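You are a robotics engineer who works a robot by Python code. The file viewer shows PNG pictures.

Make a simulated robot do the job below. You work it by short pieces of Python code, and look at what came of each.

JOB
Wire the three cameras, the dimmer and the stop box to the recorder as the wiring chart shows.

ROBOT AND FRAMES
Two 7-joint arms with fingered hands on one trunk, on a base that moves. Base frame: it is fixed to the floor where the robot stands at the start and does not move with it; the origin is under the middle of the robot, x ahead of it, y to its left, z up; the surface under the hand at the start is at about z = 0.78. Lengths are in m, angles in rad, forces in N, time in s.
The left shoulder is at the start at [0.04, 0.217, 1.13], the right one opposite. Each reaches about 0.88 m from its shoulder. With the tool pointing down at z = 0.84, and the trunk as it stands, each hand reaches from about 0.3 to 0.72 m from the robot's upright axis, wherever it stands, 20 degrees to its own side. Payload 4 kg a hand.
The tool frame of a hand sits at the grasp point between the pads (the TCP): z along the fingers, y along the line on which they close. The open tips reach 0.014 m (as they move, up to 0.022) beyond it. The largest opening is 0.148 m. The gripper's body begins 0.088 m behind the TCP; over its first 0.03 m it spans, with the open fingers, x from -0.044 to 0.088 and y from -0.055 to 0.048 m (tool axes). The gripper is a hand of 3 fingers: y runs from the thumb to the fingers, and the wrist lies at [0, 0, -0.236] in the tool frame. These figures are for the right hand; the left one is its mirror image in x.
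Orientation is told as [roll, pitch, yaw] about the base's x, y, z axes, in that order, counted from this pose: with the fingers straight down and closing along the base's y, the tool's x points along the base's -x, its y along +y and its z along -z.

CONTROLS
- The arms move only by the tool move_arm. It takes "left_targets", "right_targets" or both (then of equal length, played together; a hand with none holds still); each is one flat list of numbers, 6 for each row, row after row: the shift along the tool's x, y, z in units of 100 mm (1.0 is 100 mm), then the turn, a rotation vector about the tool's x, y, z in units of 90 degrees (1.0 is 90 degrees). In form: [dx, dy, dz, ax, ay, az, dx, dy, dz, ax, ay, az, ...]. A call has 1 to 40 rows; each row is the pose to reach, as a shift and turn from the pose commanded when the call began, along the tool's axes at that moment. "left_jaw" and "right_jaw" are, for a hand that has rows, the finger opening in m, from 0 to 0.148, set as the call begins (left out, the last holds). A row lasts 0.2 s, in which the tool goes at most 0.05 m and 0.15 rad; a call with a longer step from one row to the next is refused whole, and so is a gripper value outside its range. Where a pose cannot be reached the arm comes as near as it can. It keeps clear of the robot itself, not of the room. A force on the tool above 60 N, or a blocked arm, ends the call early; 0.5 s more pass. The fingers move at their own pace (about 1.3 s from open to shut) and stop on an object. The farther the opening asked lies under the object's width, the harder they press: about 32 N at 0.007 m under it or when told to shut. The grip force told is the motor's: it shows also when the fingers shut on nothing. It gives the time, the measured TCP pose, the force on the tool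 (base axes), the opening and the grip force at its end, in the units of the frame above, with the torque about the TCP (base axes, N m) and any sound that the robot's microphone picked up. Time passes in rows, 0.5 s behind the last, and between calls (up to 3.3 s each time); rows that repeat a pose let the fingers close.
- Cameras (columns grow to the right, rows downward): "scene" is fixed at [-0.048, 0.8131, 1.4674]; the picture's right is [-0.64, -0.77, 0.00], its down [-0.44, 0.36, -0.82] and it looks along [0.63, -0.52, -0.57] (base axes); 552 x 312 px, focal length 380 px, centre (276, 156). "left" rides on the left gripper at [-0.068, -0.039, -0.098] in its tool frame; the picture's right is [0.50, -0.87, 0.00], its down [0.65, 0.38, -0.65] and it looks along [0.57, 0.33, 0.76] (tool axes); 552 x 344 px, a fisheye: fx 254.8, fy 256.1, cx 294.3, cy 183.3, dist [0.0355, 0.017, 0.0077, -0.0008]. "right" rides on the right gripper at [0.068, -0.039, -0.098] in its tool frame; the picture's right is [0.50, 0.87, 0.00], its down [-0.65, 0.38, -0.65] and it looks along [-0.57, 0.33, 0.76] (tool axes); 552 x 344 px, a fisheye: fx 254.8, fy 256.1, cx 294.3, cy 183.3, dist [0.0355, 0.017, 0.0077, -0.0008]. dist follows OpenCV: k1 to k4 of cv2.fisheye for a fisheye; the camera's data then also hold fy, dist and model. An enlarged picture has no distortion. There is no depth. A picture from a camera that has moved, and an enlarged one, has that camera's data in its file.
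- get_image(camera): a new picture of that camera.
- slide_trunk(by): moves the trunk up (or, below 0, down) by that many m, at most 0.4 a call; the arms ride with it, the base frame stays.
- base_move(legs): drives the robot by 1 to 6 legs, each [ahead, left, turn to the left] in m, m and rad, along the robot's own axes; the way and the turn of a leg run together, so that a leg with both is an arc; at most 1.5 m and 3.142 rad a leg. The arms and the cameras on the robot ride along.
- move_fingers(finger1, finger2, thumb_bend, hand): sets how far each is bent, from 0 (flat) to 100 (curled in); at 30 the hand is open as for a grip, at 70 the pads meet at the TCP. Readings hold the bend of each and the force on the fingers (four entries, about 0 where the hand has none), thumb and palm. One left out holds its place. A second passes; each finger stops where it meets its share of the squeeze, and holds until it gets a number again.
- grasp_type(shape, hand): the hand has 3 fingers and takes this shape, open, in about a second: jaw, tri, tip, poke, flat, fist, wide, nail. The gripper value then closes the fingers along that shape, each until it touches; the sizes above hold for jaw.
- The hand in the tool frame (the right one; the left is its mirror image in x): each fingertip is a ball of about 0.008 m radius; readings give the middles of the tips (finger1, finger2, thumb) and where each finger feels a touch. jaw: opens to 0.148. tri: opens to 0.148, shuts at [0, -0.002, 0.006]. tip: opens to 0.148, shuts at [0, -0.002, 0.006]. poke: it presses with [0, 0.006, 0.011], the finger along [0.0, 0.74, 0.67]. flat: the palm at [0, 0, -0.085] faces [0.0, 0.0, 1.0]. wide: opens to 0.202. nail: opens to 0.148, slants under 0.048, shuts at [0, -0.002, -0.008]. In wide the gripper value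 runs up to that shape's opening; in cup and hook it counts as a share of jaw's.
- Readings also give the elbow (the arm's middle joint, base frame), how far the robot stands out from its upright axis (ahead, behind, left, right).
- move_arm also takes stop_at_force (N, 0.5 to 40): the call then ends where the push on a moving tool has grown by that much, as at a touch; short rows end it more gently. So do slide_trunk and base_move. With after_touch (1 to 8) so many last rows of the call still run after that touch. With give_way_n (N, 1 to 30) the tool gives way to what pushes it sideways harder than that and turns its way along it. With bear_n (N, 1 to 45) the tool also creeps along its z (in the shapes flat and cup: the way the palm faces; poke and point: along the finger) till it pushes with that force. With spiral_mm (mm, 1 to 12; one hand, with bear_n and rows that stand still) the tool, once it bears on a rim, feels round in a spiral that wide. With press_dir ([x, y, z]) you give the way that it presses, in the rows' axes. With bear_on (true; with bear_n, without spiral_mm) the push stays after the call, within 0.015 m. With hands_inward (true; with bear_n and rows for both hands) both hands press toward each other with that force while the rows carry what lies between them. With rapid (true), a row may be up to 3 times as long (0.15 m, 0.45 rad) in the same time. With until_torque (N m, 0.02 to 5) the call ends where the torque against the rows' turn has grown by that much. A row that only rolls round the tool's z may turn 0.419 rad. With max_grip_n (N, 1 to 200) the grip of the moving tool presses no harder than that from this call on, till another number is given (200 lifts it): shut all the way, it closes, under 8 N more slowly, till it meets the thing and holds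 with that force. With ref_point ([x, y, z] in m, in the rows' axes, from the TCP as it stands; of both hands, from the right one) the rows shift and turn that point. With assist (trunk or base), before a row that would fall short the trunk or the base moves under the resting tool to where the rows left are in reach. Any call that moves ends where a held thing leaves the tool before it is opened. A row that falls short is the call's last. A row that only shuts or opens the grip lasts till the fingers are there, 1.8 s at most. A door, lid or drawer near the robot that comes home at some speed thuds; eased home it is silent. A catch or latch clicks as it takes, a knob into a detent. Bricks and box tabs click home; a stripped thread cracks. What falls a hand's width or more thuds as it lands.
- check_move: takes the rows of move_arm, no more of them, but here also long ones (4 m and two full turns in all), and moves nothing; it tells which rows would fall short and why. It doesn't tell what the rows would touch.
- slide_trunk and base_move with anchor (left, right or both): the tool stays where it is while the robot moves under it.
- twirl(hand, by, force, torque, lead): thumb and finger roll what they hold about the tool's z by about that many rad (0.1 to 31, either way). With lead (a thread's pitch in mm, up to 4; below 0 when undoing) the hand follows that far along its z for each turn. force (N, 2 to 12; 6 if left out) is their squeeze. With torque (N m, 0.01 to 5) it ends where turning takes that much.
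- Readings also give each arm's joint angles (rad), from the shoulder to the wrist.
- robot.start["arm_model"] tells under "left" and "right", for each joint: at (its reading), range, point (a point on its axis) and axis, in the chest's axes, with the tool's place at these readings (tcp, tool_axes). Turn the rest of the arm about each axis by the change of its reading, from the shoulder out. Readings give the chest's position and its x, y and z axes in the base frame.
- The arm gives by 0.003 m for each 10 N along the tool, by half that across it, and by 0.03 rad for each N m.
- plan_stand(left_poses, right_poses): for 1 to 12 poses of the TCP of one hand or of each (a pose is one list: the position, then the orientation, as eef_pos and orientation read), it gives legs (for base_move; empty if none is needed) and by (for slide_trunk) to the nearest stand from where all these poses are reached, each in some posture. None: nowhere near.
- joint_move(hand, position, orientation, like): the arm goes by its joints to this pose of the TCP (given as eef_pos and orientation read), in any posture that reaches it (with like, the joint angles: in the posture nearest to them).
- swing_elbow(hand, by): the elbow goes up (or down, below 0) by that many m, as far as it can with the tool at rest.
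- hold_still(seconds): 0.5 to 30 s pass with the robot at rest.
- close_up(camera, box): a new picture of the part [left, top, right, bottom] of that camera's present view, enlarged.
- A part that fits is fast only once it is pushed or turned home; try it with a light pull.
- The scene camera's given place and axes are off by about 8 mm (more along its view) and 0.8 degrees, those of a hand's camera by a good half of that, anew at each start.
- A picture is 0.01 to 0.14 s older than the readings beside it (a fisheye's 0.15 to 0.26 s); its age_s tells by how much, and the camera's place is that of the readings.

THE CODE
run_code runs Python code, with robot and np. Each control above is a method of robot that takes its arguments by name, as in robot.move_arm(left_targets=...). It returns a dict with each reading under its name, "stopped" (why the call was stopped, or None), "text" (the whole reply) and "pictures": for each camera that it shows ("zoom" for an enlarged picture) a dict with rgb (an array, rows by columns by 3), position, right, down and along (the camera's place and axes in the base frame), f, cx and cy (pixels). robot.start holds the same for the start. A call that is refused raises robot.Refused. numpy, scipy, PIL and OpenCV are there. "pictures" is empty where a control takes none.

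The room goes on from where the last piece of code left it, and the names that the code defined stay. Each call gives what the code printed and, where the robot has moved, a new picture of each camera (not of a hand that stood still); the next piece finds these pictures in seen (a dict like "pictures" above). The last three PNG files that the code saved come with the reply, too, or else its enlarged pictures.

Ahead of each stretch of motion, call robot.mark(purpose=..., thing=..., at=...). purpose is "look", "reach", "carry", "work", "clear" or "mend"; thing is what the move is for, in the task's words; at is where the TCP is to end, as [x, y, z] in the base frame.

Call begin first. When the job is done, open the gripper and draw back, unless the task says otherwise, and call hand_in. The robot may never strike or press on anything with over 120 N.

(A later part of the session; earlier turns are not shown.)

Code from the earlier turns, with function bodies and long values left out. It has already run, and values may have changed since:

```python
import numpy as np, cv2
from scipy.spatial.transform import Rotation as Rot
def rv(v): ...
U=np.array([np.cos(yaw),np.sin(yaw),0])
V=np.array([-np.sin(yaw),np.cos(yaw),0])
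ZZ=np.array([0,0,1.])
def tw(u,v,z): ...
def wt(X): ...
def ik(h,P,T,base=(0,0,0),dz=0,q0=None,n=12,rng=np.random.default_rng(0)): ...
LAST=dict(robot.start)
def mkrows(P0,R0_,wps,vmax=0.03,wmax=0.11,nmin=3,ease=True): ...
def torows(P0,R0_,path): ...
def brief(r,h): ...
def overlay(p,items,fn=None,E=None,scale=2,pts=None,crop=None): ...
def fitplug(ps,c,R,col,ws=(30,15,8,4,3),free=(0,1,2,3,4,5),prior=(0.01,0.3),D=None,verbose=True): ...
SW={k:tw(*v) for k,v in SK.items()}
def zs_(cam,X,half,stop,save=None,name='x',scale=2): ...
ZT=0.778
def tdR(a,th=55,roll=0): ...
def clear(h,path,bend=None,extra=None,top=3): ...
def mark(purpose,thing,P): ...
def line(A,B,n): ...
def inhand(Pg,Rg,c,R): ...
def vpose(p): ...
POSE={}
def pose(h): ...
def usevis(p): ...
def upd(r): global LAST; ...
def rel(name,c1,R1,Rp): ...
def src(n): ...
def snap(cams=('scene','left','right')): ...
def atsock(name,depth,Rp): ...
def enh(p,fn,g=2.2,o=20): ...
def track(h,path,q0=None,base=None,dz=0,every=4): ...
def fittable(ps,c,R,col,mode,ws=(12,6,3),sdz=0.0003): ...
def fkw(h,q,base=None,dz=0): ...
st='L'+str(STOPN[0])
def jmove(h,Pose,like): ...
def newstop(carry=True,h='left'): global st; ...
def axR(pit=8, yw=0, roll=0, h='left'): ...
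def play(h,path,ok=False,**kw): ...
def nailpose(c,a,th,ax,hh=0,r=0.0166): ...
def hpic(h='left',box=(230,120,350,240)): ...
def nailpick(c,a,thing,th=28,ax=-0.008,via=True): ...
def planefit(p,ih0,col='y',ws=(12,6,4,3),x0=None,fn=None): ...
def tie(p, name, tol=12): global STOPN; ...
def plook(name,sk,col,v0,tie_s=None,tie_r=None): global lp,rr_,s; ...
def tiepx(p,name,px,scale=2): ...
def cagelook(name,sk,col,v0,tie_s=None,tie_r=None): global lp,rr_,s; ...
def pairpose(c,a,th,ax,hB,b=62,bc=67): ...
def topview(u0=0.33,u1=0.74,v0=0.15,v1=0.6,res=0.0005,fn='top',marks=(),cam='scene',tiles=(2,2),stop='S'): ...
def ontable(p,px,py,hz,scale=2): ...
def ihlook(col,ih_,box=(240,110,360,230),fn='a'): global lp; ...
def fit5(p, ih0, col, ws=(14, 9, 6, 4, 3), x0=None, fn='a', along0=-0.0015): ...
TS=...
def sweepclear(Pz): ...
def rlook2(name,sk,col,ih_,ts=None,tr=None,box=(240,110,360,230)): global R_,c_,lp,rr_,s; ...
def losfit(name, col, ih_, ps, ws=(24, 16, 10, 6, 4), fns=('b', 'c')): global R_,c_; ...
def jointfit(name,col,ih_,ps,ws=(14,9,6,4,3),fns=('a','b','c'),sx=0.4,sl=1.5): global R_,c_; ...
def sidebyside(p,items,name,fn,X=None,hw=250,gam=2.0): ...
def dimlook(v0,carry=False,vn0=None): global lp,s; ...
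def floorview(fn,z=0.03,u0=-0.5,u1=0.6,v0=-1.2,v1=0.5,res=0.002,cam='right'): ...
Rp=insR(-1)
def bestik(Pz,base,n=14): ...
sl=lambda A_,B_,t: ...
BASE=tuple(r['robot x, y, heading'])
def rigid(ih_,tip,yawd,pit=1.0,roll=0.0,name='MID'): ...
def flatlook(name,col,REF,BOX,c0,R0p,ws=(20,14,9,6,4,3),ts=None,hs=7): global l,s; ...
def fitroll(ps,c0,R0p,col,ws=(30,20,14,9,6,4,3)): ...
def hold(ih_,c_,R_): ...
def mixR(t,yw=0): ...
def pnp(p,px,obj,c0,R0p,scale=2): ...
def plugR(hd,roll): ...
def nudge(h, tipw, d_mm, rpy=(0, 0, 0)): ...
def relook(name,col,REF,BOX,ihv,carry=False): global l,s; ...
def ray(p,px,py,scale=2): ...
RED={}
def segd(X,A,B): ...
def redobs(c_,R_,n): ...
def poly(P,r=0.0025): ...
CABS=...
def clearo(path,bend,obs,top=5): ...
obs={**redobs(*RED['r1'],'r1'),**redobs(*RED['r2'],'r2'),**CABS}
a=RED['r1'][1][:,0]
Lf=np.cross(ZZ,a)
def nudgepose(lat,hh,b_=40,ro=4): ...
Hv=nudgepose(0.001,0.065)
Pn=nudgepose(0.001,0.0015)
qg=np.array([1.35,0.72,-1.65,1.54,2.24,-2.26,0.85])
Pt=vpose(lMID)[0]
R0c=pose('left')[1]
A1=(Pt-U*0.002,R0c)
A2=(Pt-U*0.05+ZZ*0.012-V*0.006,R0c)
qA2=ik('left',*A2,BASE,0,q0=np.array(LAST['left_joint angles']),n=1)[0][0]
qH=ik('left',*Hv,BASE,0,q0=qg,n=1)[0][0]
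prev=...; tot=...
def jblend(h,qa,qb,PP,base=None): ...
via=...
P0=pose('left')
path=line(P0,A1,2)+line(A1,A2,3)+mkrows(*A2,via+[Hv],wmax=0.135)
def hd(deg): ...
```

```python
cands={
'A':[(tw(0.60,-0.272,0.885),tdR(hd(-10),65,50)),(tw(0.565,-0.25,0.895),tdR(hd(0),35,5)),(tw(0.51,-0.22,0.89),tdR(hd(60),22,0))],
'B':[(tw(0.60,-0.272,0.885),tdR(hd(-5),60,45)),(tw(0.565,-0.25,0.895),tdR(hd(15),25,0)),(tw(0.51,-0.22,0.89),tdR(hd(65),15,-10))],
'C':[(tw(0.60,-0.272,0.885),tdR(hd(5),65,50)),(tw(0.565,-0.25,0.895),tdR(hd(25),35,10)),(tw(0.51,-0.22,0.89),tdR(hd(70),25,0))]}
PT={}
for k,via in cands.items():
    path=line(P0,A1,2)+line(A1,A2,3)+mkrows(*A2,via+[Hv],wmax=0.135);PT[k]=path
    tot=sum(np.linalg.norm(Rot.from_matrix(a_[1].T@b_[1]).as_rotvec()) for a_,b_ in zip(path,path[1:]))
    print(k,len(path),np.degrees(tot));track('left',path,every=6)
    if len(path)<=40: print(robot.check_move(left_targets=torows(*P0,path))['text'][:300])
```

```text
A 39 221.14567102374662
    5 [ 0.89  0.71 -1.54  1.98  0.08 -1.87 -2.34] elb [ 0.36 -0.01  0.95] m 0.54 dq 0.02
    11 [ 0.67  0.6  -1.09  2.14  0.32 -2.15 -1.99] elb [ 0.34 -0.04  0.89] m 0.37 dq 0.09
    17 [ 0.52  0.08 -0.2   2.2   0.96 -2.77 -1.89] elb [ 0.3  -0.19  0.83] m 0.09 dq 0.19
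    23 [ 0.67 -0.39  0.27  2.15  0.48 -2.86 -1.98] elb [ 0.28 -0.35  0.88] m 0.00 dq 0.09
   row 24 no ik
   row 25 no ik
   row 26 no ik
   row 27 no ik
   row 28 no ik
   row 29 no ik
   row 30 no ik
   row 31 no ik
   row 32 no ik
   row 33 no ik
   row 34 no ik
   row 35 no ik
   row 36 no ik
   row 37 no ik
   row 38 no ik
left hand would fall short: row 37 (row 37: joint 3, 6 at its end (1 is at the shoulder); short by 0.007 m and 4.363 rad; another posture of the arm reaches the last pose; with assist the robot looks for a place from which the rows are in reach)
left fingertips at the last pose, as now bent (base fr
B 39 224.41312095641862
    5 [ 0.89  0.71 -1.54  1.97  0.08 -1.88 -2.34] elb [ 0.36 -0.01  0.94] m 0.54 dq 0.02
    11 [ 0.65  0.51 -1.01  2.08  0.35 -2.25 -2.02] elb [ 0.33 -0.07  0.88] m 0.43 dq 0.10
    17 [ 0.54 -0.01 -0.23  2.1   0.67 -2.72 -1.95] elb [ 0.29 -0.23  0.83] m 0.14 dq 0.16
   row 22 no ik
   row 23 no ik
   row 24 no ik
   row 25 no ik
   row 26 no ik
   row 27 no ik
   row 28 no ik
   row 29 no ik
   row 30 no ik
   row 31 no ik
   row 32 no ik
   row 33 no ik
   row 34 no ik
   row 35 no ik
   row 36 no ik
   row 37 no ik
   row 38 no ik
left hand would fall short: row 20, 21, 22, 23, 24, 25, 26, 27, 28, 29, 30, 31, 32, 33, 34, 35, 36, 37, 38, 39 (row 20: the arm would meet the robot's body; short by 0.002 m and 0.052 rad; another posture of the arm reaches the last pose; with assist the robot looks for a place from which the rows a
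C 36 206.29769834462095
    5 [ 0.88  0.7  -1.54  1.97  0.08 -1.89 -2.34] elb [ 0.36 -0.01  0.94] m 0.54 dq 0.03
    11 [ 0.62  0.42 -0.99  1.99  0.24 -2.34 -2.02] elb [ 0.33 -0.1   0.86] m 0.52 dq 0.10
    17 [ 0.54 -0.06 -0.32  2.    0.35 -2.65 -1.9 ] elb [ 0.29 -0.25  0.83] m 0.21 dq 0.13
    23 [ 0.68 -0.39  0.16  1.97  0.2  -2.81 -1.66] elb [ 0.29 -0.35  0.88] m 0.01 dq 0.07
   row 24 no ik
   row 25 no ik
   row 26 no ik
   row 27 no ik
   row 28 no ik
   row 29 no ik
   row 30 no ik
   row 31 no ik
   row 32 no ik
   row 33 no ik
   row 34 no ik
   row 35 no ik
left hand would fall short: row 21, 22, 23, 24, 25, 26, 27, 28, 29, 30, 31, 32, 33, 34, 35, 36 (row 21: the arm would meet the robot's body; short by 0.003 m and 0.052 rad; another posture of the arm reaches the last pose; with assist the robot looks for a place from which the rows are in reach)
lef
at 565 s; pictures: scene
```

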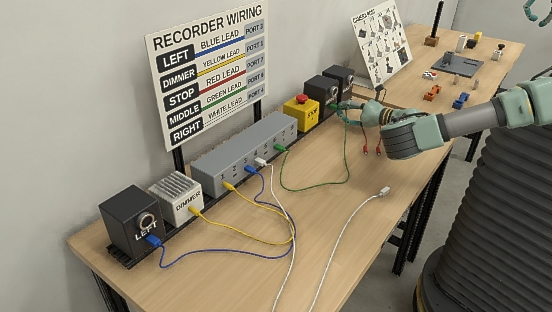

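```python
def jlin(qa,qb,n=20,base=None): 
    base=BASE if base is None else base
    return [tuple(fkw('left',qa+(qb-qa)*t,base,0)[:2]) for t in np.linspace(0,1,n+1)]
for A3 in [(tw(0.60,-0.272,0.90),axR(22,0,-10)),(tw(0.595,-0.26,0.905),axR(30,-8,-10)),(tw(0.59,-0.25,0.91),axR(35,-10,-15))]:
  path=line(P0,A1,2)+line(A1,A2,3)+mkrows(*A2,[A3],wmax=0.12)
  q3=track('left',path,every=40)
  for hh in (0.075,0.10):
    Hv=nudgepose(0.001,hh);qH=ik('left',*Hv,BASE,0,q0=qg,n=1)[0][0]
    J=jlin(q3,qH);zs=[p[0][2] for p in J];print(hh,qH.round(2),'zmin %.3f ends %.3f %.3f'%(min(zs),zs[0],zs[-1]),'umax %.3f'%max(wt(p[0])[0] for p in J));clear('left',J,[63,63,63]);clearo(J,[63,63,63],obs,top=2)
```

```text
8 [ 0.94  0.78 -1.31  2.25  0.59 -2.04 -2.37] elb [0.37 0.01 0.97] m 0.27 dq 0.09
0.075 [ 1.65  0.77 -1.8   1.86  2.59 -2.28  1.08] zmin 0.824 ends 0.900 0.884 umax 0.600
   clearance mm: [('table', np.float64(23.1), 'f2tip', 10), ('MIDlens', np.float64(85.5), 'f1tip', 0), ('MID', np.float64(98.5), 'f1tip', 0)]
   things mm: [('r2', 19.5, 'f1tip', 13), ('r1cab', 19.5, 'f2tip', 10)]
0.1 [ 1.72  0.77 -1.83  1.87  2.66 -2.29  1.09] zmin 0.836 ends 0.900 0.909 umax 0.600
   clearance mm: [('table', np.float64(33.2), 'f2tip', 9), ('MIDlens', np.float64(85.5), 'f1tip', 0), ('MID', np.float64(98.5), 'f1tip', 0)]
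   things mm: [('r1cab', 28.7, 'f2tip', 9), ('r1ends', 33.3, 'f1tip', 11)]
    9 [ 1.1   0.93 -1.39  2.29  0.74 -1.78 -2.51] elb [0.37 0.05 1.02] m 0.22 dq 0.08
0.075 [ 1.65  0.77 -1.8   1.86  2.59 -2.28  1.08] zmin 0.833 ends 0.905 0.884 umax 0.595
   clearance mm: [('table', np.float64(33.0), 'f2tip', 10), ('MIDlens', np.float64(87.3), 'f1tip', 0), ('MID', np.float64(99.8), 'f1tip', 0)]
   things mm: [('r2', 25.3, 'f1tip', 12), ('r1', 27.1, 'f1tip', 10)]
0.1 [ 1.72  0.77 -1.83  1.87  2.66 -2.29  1.09] zmin 0.844 ends 0.905 0.909 umax 0.595
   clearance mm: [('table', np.float64(42.9), 'f2tip', 9), ('MIDlens', np.float64(87.3), 'f1tip', 0), ('MID', np.float64(99.8), 'f1tip', 0)]
   things mm: [('r1', 37.0, 'f1tip', 10), ('r1cab', 38.3, 'f2tip', 9)]
    10 [ 1.14  0.98 -1.36  2.3   0.88 -1.72 -2.51] elb [0.36 0.06 1.04] m 0.21 dq 0.07
0.075 [ 1.65  0.77 -1.8   1.86  2.59 -2.28  1.08] zmin 0.839 ends 0.910 0.884 umax 0.590
   clearance mm: [('table', np.float64(40.9), 'f2tip', 10), ('MIDlens', np.float64(93.2), 'f1tip', 0), ('MID', np.float64(103.9), 'f1tip', 0)]
   things mm: [('r2', 30.8, 'f1tip', 12), ('r2ends', 33.8, 'f1tip', 11)]
0.1 [ 1.72  0.77 -1.83  1.87  2.66 -2.29  1.09] zmin 0.850 ends 0.910 0.909 umax 0.590
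   clearance mm: [('table', np.float64(51.1), 'f2tip', 9), ('MIDlens', np.float64(93.2), 'f1tip', 0), ('MID', np.float64(103.9), 'f1tip', 0)]
   things mm: [('r2', 42.9, 'f1tip', 11), ('r1', 44.3, 'f1tip', 9)]
at 565 s; pictures: none, as the robot has not moved
```

```python
A3=(tw(0.59,-0.25,0.91),axR(35,-10,-15))
path=line(P0,A1,2)+line(A1,(Pt-U*0.024+ZZ*0.005-V*0.003,R0c),2)+mkrows(Pt-U*0.024+ZZ*0.005-V*0.003,R0c,[A2,A3],wmax=0.12,vmax=0.025,ease=False)
clearo(path,[63,63,63],obs,top=2);print(len(path))
mark('clear','green plug',A3[0])
r=play('left',path,left_jaw=0.0265,max_grip_n=200)
q3=np.array(LAST['left_joint angles']);Hv=nudgepose(0.001,0.075);qH=ik('left',*Hv,BASE,0,q0=qg,n=1)[0][0]
J=jlin(q3,qH);zs=[p[0][2] for p in J];print('zmin %.3f ends %.3f %.3f'%(min(zs),zs[0],zs[-1]));clear('left',J,[63,63,63])
if min(zs)>min(zs[0],zs[-1])-0.049:
    mark('reach','red plugs',Hv[0]);r=jmove('left',Hv,qH)
s=zs_('scene',SW['MID']-U*0.02,10,'S',name='s');c_,R_=atsock('MID',0.009,Rp)
c_,R_,Es=fitplug([s],c_,R_,'g',ws=(9,6,4,3),prior=(0.002,0.1));rel('MID',c_,R_,Rp);overlay(enh(s,None,1.8,5),[(c_,R_,'g')],'a',Es[0])
```

```text
things mm: [('gcab', 5.5, 'f2ball', 3), ('r1cab', 15.1, 'f2base', 1)]
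12
t 567.7 stopped None | uvz [ 0.5868 -0.2516  0.9131] F(uvz) [-1.   0.5  0. ] T [ 0.04 -0.02  0.01] w 0.027 gf 0.0
   q [1.108, 0.979, -1.283, 2.342, 0.927, -1.77, -2.525] elb [0.361 0.06  1.031] bend [63.0, 63.0, 63.0] ff [0.0, 0.0, 0.1, 0.1, 0.0, 0.0] tips [[-0.0177, 0.0112, 0.0059], [0.0185, 0.0107, 0.0063], [-0.0001, -0.0218, 0.0061]]
   > left joints allow a turn about the tool's z of: [0.524, -5.236]
   err mm(uvz) [11.   0.2 -0.1] deg [0.17 0.26 0.18] rows 12
zmin 0.844 ends 0.923 0.884
   clearance mm: [('table', np.float64(45.9), 'f2tip', 11), ('MIDlens', np.float64(102.2), 'f1tip', 0), ('MID', np.float64(111.9), 'f1tip', 0)]
t 572.5 stopped None | uvz [ 0.4493 -0.1837  0.8846] F(uvz) [ 0.9 -0.3 -0.5] T [-0.02  0.    0.  ] w 0.027 gf 0.1
   q [1.712, 0.773, -1.869, 1.885, 2.569, -2.21, 1.038] elb [ 0.419 -0.006  1.158] bend [63.0, 63.0, 63.0] ff [0.0, 0.0, 0.0, 0.0, 0.0, 0.1] tips [[-0.0177, 0.0112, 0.0059], [0.0185, 0.0107, 0.0063], [-0.0001, -0.0218, 0.0061]]
  fit n [98] med px 0.43 sd(mm,deg) [1.12 2.52 1.36 0.66 0.72 1.15]
tip - socket (u,v,z) mm [8.17 2.21 1.31]  roll/pitch/yaw deg [ 1.  -1.  -0.2]
at 573 s; pictures: scene, left, a.png
```

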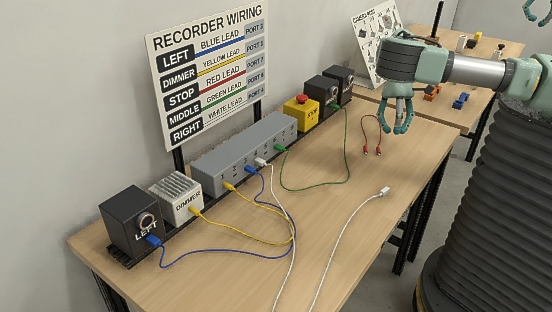

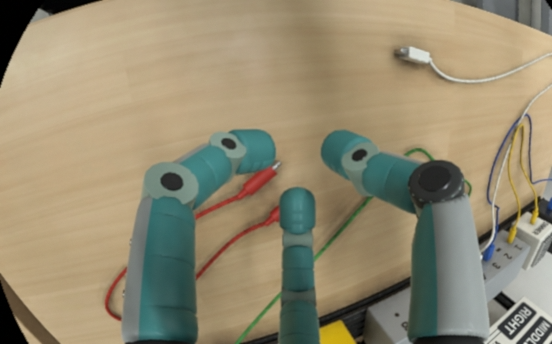

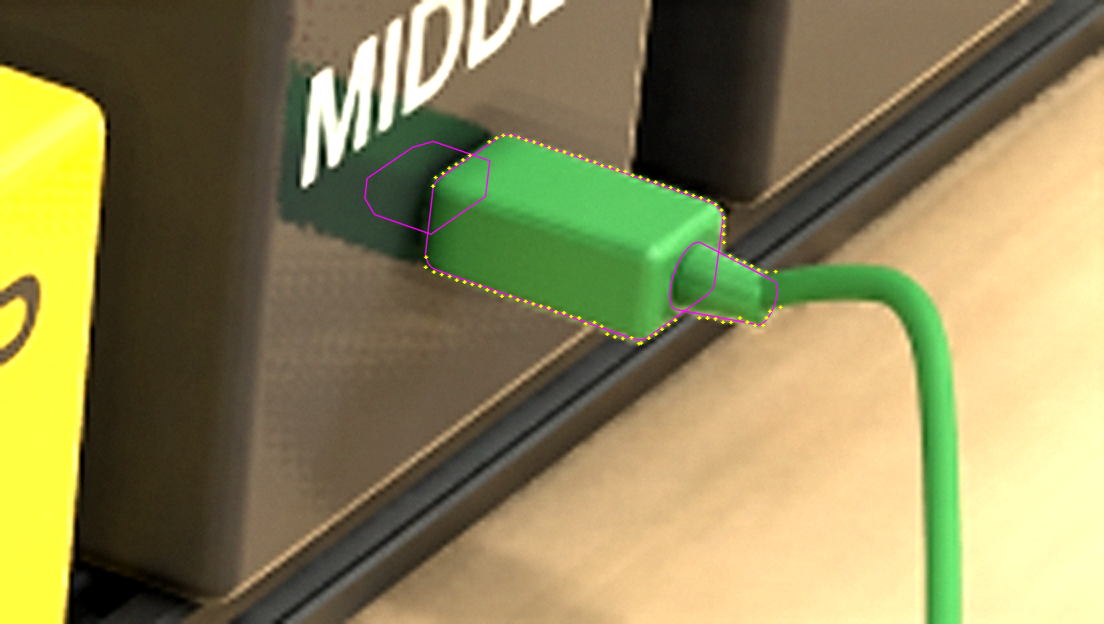

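```python
mark('reach','red plugs',Pn[0])
r=upd(robot.grasp_type(shape='nail',hand='left'));brief(r,'left')
newstop(False,'left')
for k in('r1','r2'):
    lw=zs_('left',RED[k][0],30,st,name='l');s=zs_('scene',RED[k][0],8,'S',name='s')
    c_,R_,Es=fittable([lw],*RED[k],'r','round',ws=(30,20,12,6,3));RED[k+'h']=(c_,R_)
    overlay(enh(lw,None,1.3,5),[(c_,R_,'r')],'a' if k=='r1' else 'b',Es[0])
```

```text
t 573.4 stopped None | uvz [ 0.4493 -0.1835  0.8847] F(uvz) [-0.   0.3 -0.5] T [-0.03 -0.01 -0.01] w 0.1392 gf 0.1
   q [1.712, 0.775, -1.869, 1.885, 2.569, -2.208, 1.037] elb [ 0.419 -0.006  1.158] bend [31.0, 31.0, 32.0] ff [0.0, 0.0, 0.0, 0.0, 0.0, 0.0] tips [[-0.0703, 0.0402, 0.006], [0.0697, 0.0398, 0.0065], [0.0002, -0.0806, 0.0058]]
  table fit uvz [ 0.5243 -0.1667  0.7852] yaw 119.5 dz 0.1 n [204] med 0.16
  table fit uvz [ 0.4897 -0.1863  0.7852] yaw 119.4 dz 0.1 n [222] med 0.18
at 574 s; pictures: scene, left, a.png, b.png
```

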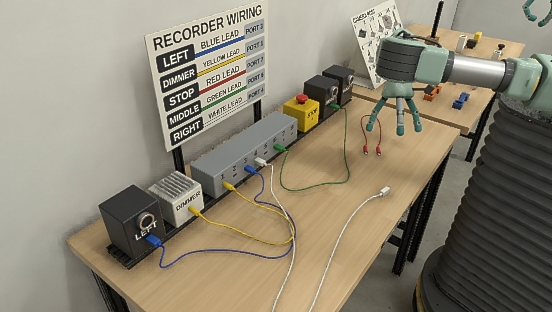

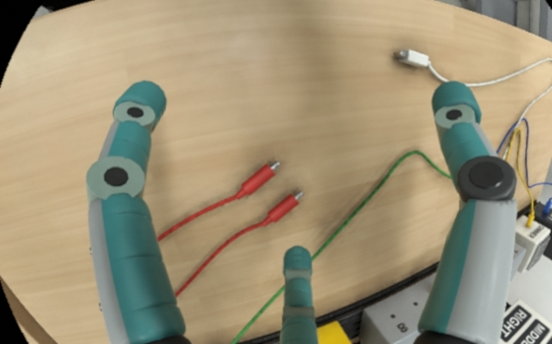

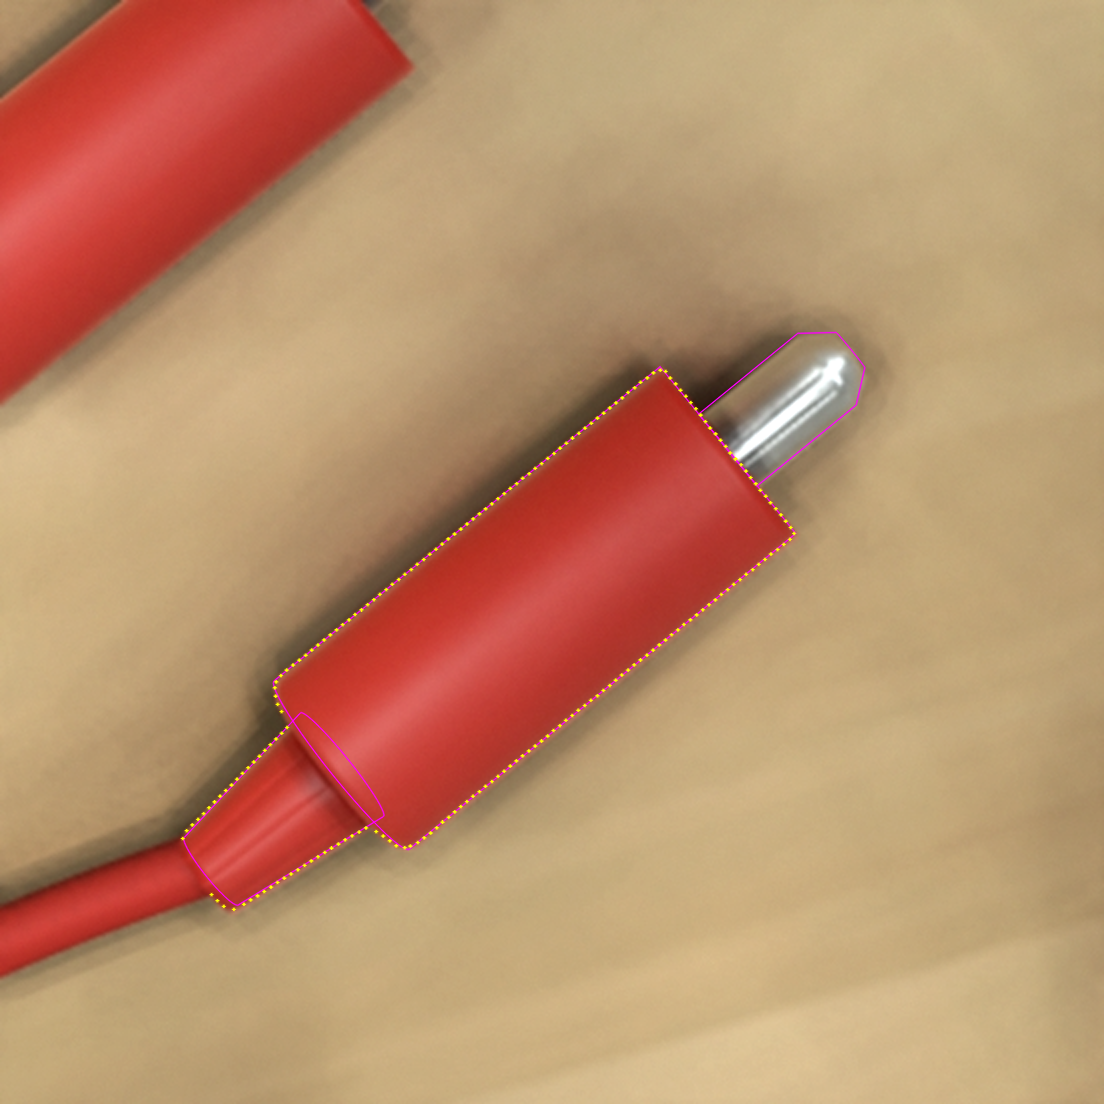

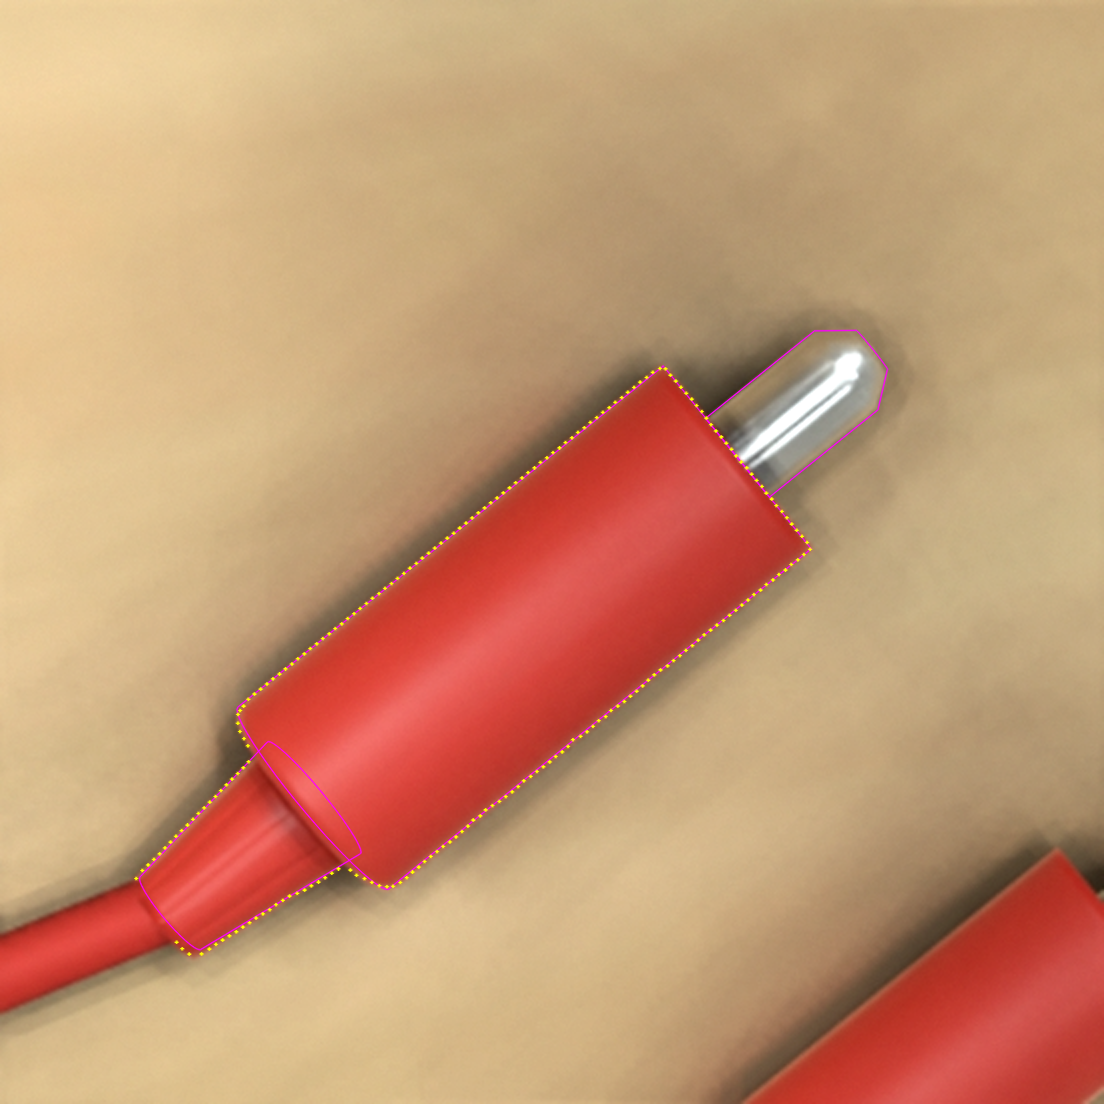

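```python
gapc=(RED['r1h'][0]+RED['r2h'][0])/2;t2=np.array(LAST['left_fingertips'][1])
def nudgepose(lat,hh,ro=4):
    R_=tdR(a,26,ro);X=gapc-a*0.007+Lf*lat;X[2]=ZT+0.008+hh;return X-R_@t2,R_
obs={**redobs(*RED['r1h'],'r1'),**redobs(*RED['r2h'],'r2'),**CABS}
P0=pose('left');N0=nudgepose(0.001,0.02);N1=nudgepose(0.002,0.003);N2=nudgepose(0.028,0.003)
path=mkrows(*P0,[N0,N1],vmax=0.016)+line(N1,N2,6)
clearo(path[:-6],[31,31,31],obs,top=3);clear('left',path,[31,31,31],top=1);track('left',path,every=20)
mark('work','red plug',N2[0])
r=play('left',path+[N2])
snap();topview(0.40,0.66,-0.34,-0.08,0.0003,'a')
```

```text
things mm: [('r2', 3.6, 'f2ball', 5), ('r1', 5.7, 'f2tip', 5), ('r2ends', 6.6, 'f2ball', 5)]
   clearance mm: [('table', np.float64(1.2), 'f2tip', 5)]
    11 [ 1.52  0.73 -1.85  1.95  2.37 -2.08  1.11] elb [ 0.42 -0.02  1.11] m 0.49 dq 0.01
t 576.4 stopped None | uvz [ 0.4099 -0.1998  0.8182] F(uvz) [0.  0.2 0. ] T [-0.   -0.01 -0.01] w 0.1476 gf 0.1
   q [1.545, 0.744, -1.855, 1.981, 2.386, -2.082, 1.121] elb [ 0.422 -0.016  1.11 ] bend [30.0, 30.0, 30.0] ff [0.1, 0.0, 0.0, 0.0, 0.1, 0.1] tips [[-0.0714, 0.0412, 0.006], [0.0713, 0.041, 0.0053], [0.0003, -0.0812, 0.0063]]
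   > left joints allow a turn about the tool's z of: [4.712, -2.269]
   err mm(uvz) [-0.9  1.5  0.7] deg [-0.06 -0.08 -0.27] rows 13
at 577 s; pictures: scene, left, a.png
```

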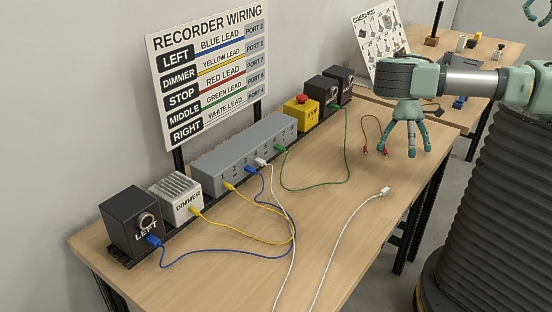

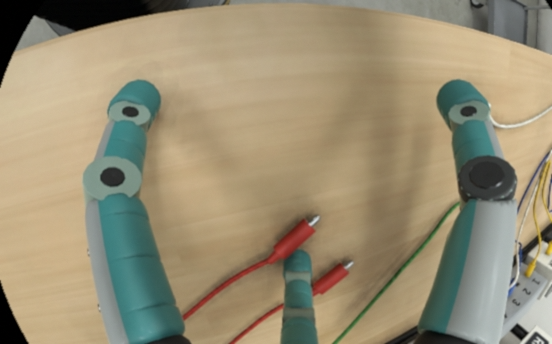

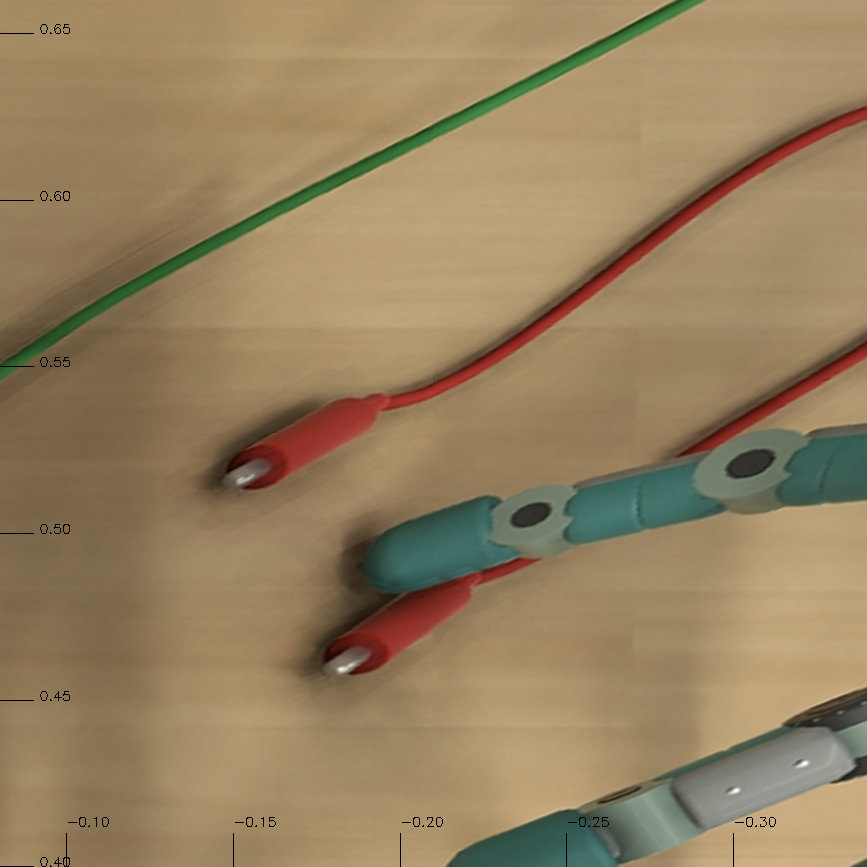

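```python
c,R=RED['r1h'];a=R[:,0]
Pk=nailpose(c,a,26,-0.002);H1=(Pk[0]+ZZ*0.03,Pk[1]);P0=pose('left')
mark('reach','red plug',H1[0])
U1=(P0[0]+ZZ*0.03-Lf*0.014,P0[1])
r=play('left',mkrows(*P0,[(P0[0]+ZZ*0.01-Lf*0.005,P0[1]),U1],ease=False))
path=mkrows(*U1,[((U1[0]+H1[0])/2+ZZ*0.012,line(U1,H1,2)[0][1]),H1],vmax=0.018)
r=play('left',path+[H1]*2,left_jaw=0.0215)
newstop(False,'left');lw=zs_('left',c,50,st,name='l')
c,R,Es=fittable([lw],c,R,'r','round',ws=(30,20,12,6,3));overlay(enh(lw,None,1.3,5),[(c,R,'r')],'a',Es[0])
s=zs_('scene',RED['r2'][0]+Lf*0.022,10,'S',name='s')
c_,R_,Es=fittable([s],RED['r2'][0]+Lf*0.022,RED['r2'][1],'r','round',ws=(40,30,20,12,6,3));overlay(enh(s,None,1.3,5),[(c_,R_,'r')],'b',Es[0])
```

```text
t 577.7 stopped None | uvz [ 0.4234 -0.1932  0.8456] F(uvz) [ 0.5 -1.3 -0.6] T [0.03 0.03 0.01] w 0.1476 gf 0.1
   q [1.607, 0.764, -1.847, 1.958, 2.47, -2.142, 1.103] elb [ 0.419 -0.01   1.13 ] bend [30.0, 30.0, 30.0] ff [0.1, 0.1, 0.0, 0.0, 0.1, 0.0] tips [[-0.0714, 0.0412, 0.006], [0.0713, 0.041, 0.0053], [0.0003, -0.0812, 0.0063]]
   > left joints allow a turn about the tool's z of: [4.538, -2.269]
   err mm(uvz) [ 1.3 -0.4 -2.6] deg [ 0.11 -0.05  0.03] rows 3
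t 580.2 stopped None | uvz [ 0.5215 -0.1618  0.8158] F(uvz) [-0.9 -0.4 -0.1] T [-0.01  0.01  0.  ] w 0.0236 gf 8.6
   q [1.503, 0.733, -1.773, 1.597, 2.33, -2.224, 0.85] elb [ 0.425 -0.02   1.099] bend [71.0, 71.0, 56.0] ff [0.1, 0.0, 0.1, 0.1, 0.0, 0.0] tips [[-0.0141, 0.0078, -0.0089], [0.0141, 0.0078, -0.0091], [0.0, -0.0212, -0.0089]]
   > left joints allow a turn about the tool's z of: [4.189, -2.618]
   err mm(uvz) [-0.3 -1.4  3.2] deg [-0.04 -0.1   0.06] rows 10
  table fit uvz [ 0.5253 -0.1643  0.7852] yaw 120.0 dz 0.0 n [94] med 0.48
  table fit uvz [ 0.4714 -0.1906  0.7852] yaw 125.3 dz 0.0 n [158] med 0.42
at 580 s; pictures: scene, left, a.png, b.png
```

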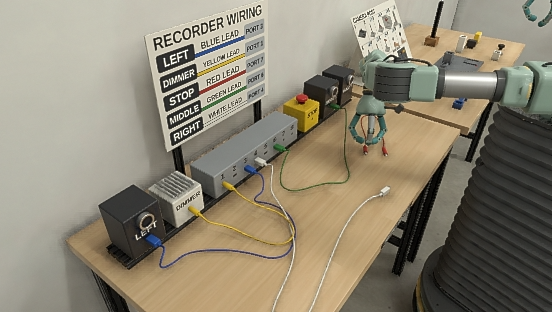

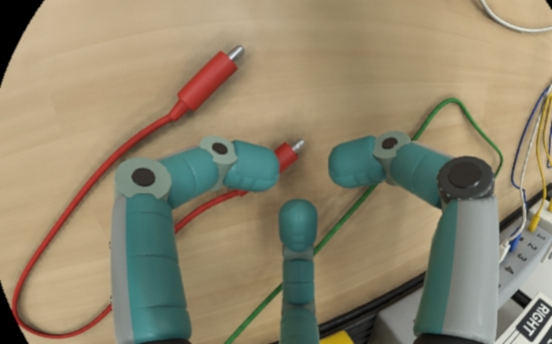

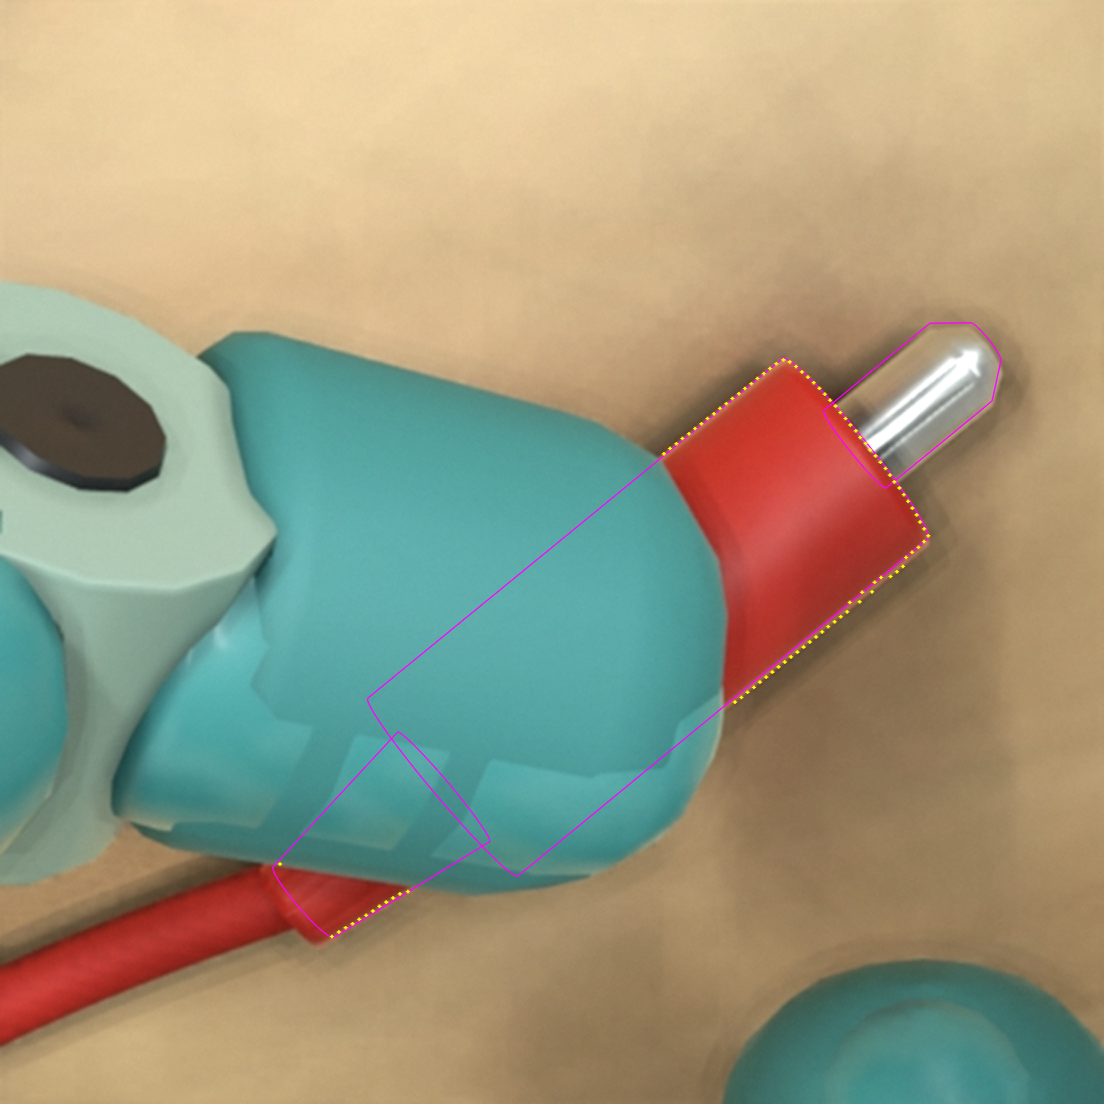

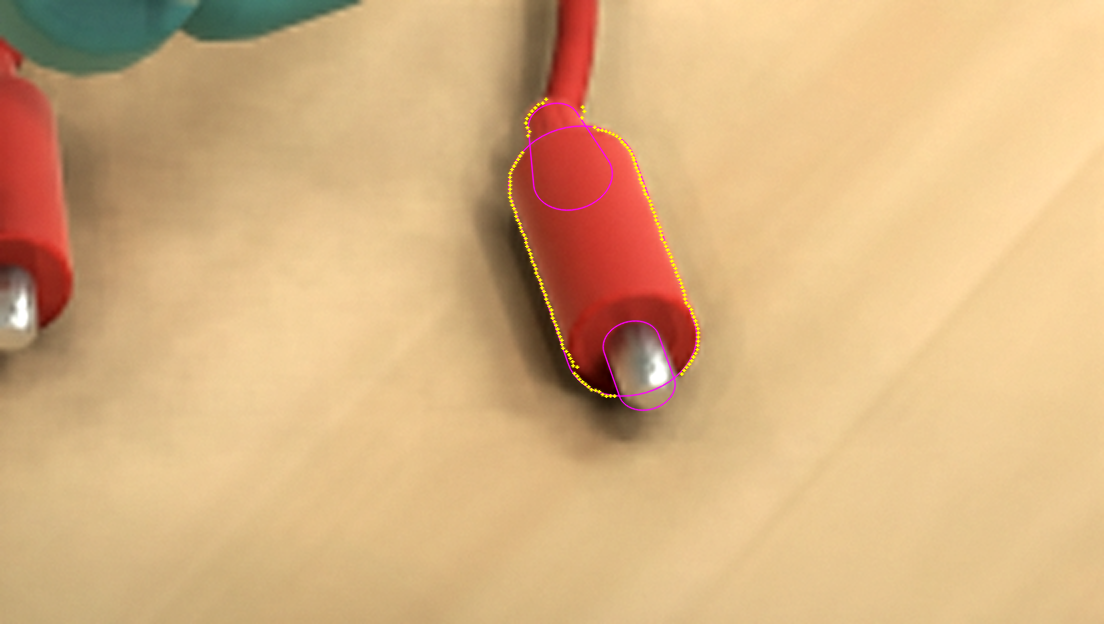

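```python
RED['r2']=(c_,R_)
usevis(lw);a=R[:,0]
path=nailpick(c,a,'',th=26,ax=-0.002)
mark('reach','red plug',path[-4][0])
r=play('left',path,ok=True,stop_at_force=2.5)
newstop(True,'left');lp=hpic(box=(240,110,360,230));Pv=vpose(lp)
ih0=inhand(*Pv,c,R);print((ih0[0]*1000).round(1),ih0[1][:,0].round(3))
ihp=planefit(lp,ih0,'r',ws=(24,12,6,4,3),fn='a');print(LAST['left_touch'])
```

```text
visual-read tcp mm [ 0.5  1.8 -0.9] [0.14 0.03 0.01]
t 583.3 stopped stopped in row 13 (left hand): the force on the tool changed by as much as was asked; the commanded pose now lies on the row's line, as far along as the tool got | uvz [ 0.5229 -0.1579  0.7858] F(uvz) [-0.6  0.8  2. ] T [-0.02  0.   -0.01] w 0.0214 gf 0.0
   q [1.429, 0.728, -1.752, 1.564, 2.241, -2.173, 0.812] elb [ 0.424 -0.024  1.076] bend [70.0, 70.0, 58.0] ff [1.1, 0.3, 0.0, 0.1, 0.0, 0.0] tips [[-0.0156, 0.0087, -0.0076], [0.0163, 0.0091, -0.0079], [0.0004, -0.0198, -0.0087]]
   > left joints allow a turn about the tool's z of: [4.189, -2.618]
   > stopped in row 13 (left hand): the force on the tool changed by as much as was asked; the commanded pose now lies on the row's line, as far along as the tool got
   err mm(uvz) [1.9 1.5 3.9] deg [ 0.1   0.32 -0.06] rows 14
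[-1.3  5.2 -3.4] [-0.001 -0.9    0.436]
  theta_rel 25.0  ref along -2.03 up 1.50  n 186 med 0.28 dil -1.7
[[-0.0167, 0.0138, -0.001], [0.0161, 0.0147, -0.0004], None]
at 583 s; pictures: scene, left, a.png
```

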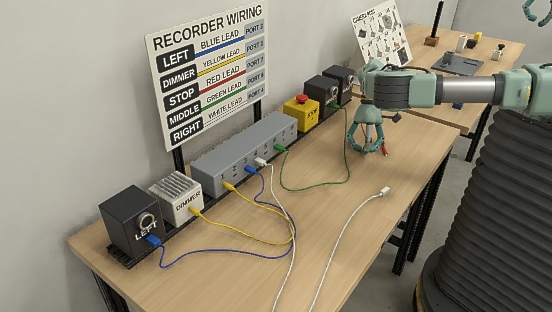

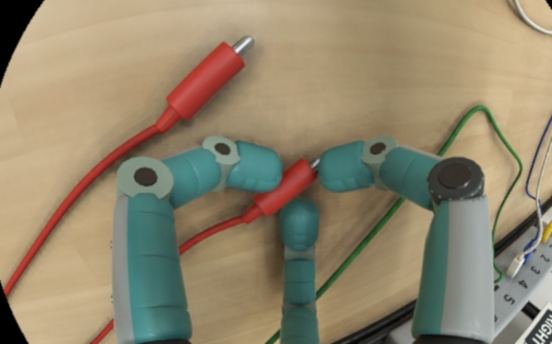

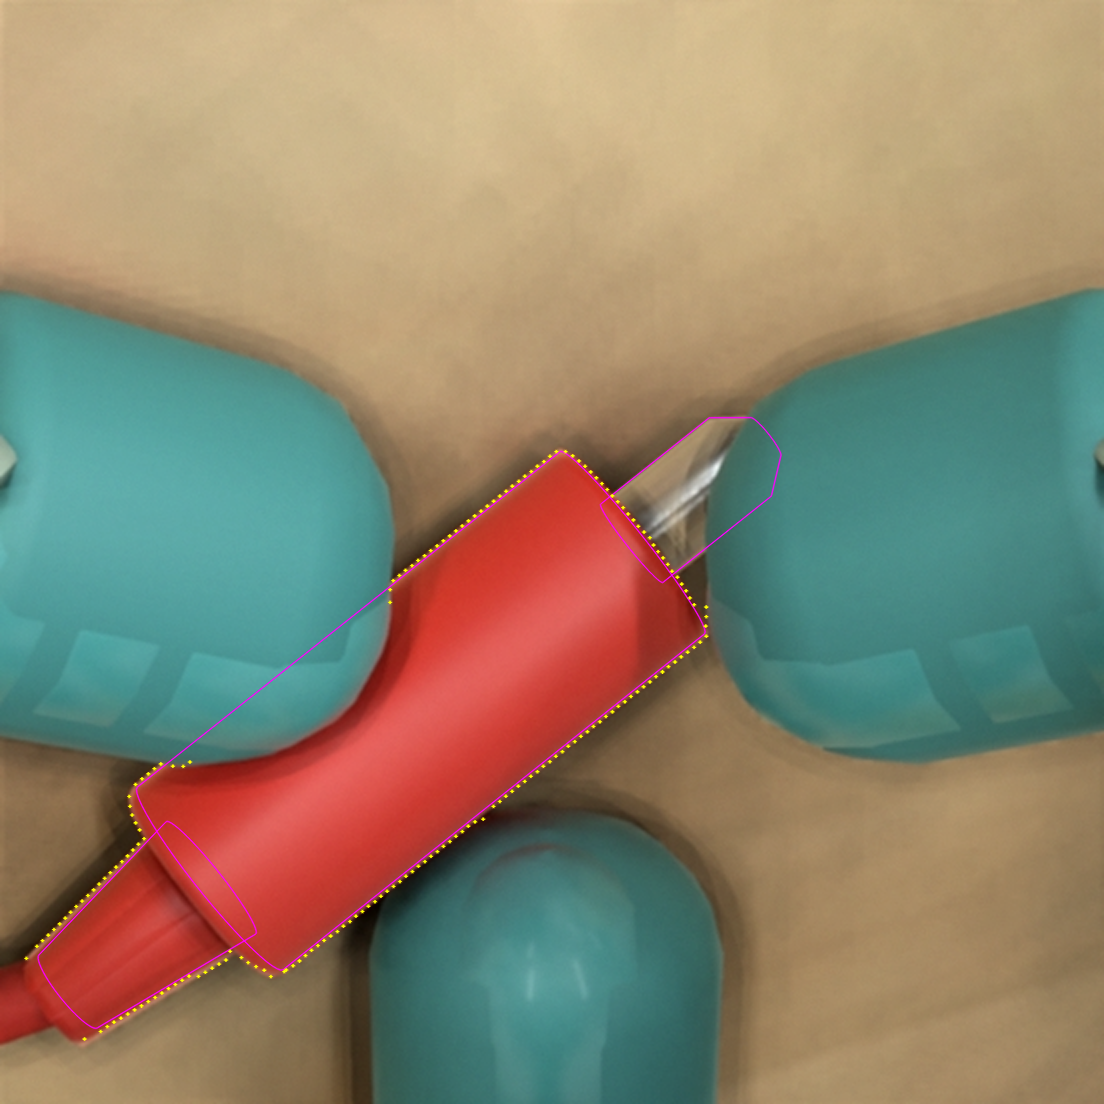

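```python
P0=pose('left');D_=(P0[0]-ZZ*0.002,P0[1])
mark('reach','red plug',D_[0])
r=play('left',[D_]*7,left_jaw=0.0,max_grip_n=5);print(LAST['left_touch'])
newstop(True,'left');lp=hpic(box=(240,110,360,230));ihp=planefit(lp,ihp,'r',ws=(24,12,6,4,3),fn='a',x0=np.mean([t_[0] for t_ in LAST['left_fingertips'][:2]]))
```

```text
t 584.9 stopped None | uvz [ 0.5225 -0.1568  0.784 ] F(uvz) [-0.7  0.5  3.3] T [ 0.    0.01 -0.01] w 0.0148 gf 5.2
   q [1.428, 0.73, -1.752, 1.566, 2.236, -2.169, 0.812] elb [ 0.421 -0.02   1.076] bend [72.0, 72.0, 59.0] ff [3.2, 3.2, 0.0, 0.1, 4.2, 0.0] tips [[-0.0135, 0.0075, -0.0096], [0.012, 0.0074, -0.0094], [0.0, -0.0145, -0.0083]]
   > left joints allow a turn about the tool's z of: [4.189, -2.618]
   err mm(uvz) [-0.4  1.1  0.2] deg [-0.    0.03  0.05] rows 7
[[-0.0068, 0.0066, -0.0079], [0.0067, 0.0065, -0.0083], [-0.0002, -0.0096, -0.0049]]
  theta_rel 25.4  ref along -0.29 up -0.67  n 164 med 0.90 dil -1.2
at 585 s; pictures: scene, left, a.png
```

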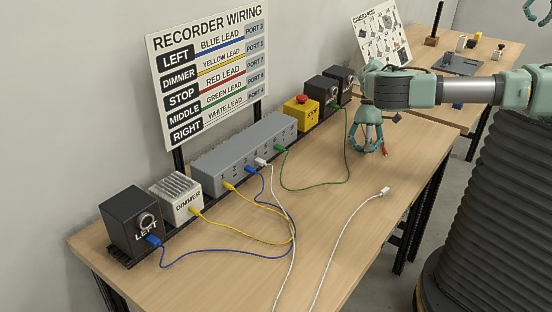

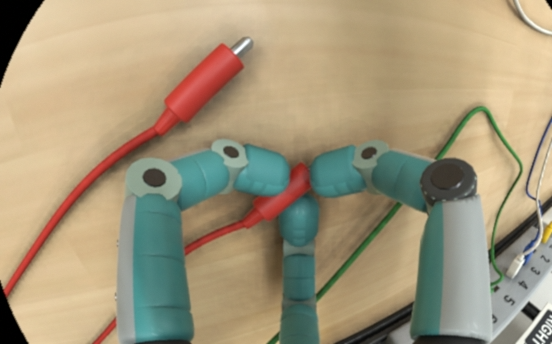

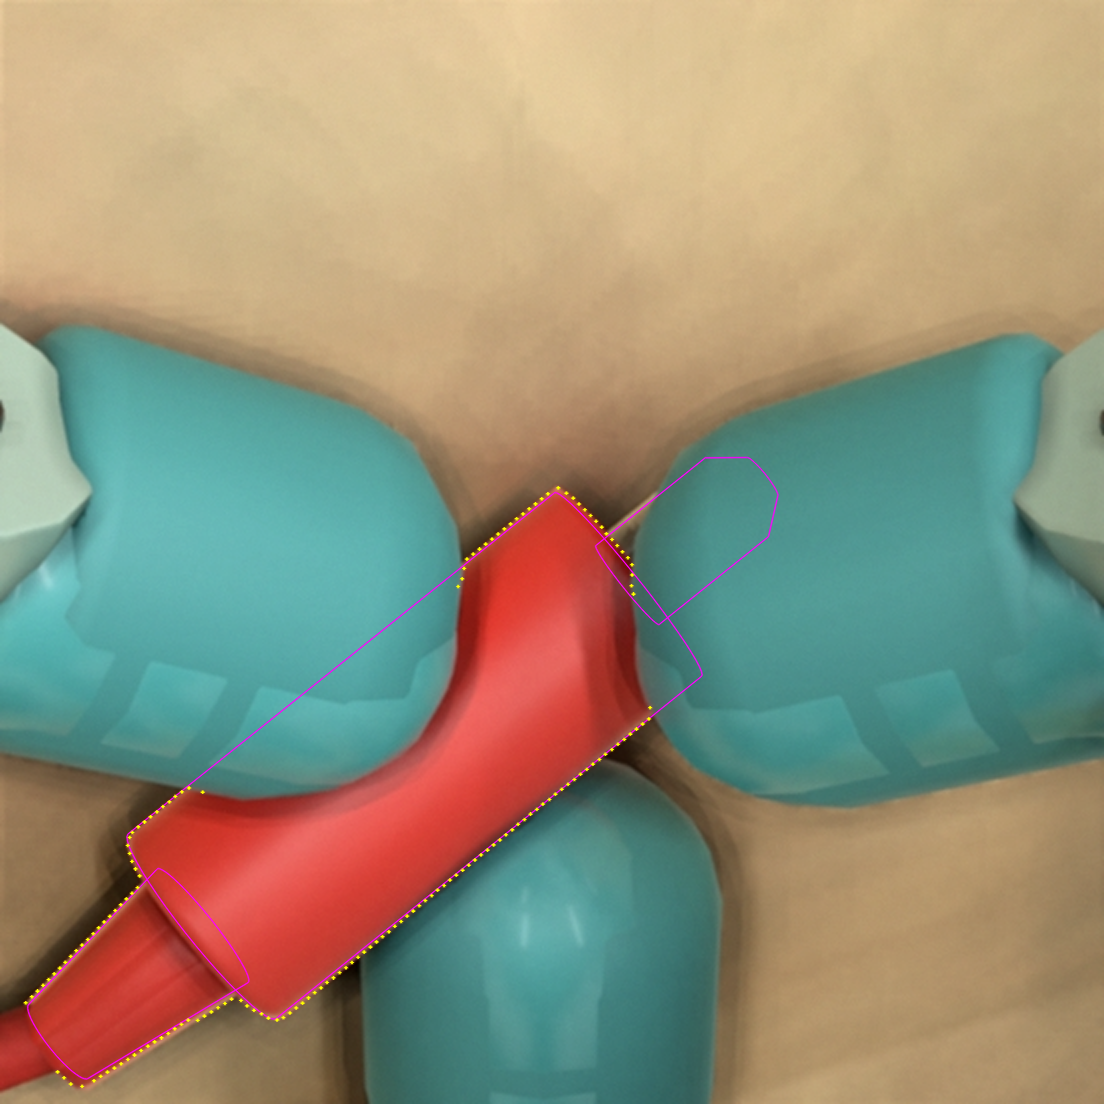

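```python
P0=pose('left');L_=(P0[0]+ZZ*0.017,P0[1])
mark('carry','red plug',L_[0])
r=play('left',[P0]+line(P0,L_,5)+[L_],left_jaw=0.0,max_grip_n=22);print(LAST['left_touch'])
newstop(True,'left');lp=hpic(box=(240,110,360,230));ihp=planefit(lp,ihp,'r',ws=(40,24,12,6,4,3),fn='a',x0=np.mean([t_[0] for t_ in LAST['left_fingertips'][:2]]))
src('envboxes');print(TS)
```

```text
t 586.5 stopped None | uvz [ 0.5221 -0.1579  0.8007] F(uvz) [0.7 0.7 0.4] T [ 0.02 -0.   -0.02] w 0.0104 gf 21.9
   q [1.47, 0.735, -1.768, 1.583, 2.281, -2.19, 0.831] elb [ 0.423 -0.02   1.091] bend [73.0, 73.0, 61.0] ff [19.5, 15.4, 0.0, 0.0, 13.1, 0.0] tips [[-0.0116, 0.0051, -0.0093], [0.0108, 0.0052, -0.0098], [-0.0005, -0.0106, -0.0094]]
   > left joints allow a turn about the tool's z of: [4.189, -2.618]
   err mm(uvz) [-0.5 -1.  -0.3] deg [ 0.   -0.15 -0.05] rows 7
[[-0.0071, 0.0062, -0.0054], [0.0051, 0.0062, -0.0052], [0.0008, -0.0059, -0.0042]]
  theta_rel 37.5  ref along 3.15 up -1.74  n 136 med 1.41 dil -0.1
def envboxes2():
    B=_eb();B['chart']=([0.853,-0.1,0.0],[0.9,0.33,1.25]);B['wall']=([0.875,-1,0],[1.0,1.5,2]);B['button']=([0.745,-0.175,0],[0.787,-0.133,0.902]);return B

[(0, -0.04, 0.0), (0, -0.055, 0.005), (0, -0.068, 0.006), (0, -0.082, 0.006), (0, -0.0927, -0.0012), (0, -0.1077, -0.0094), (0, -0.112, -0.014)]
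at 587 s; pictures: scene, left, a.png
```

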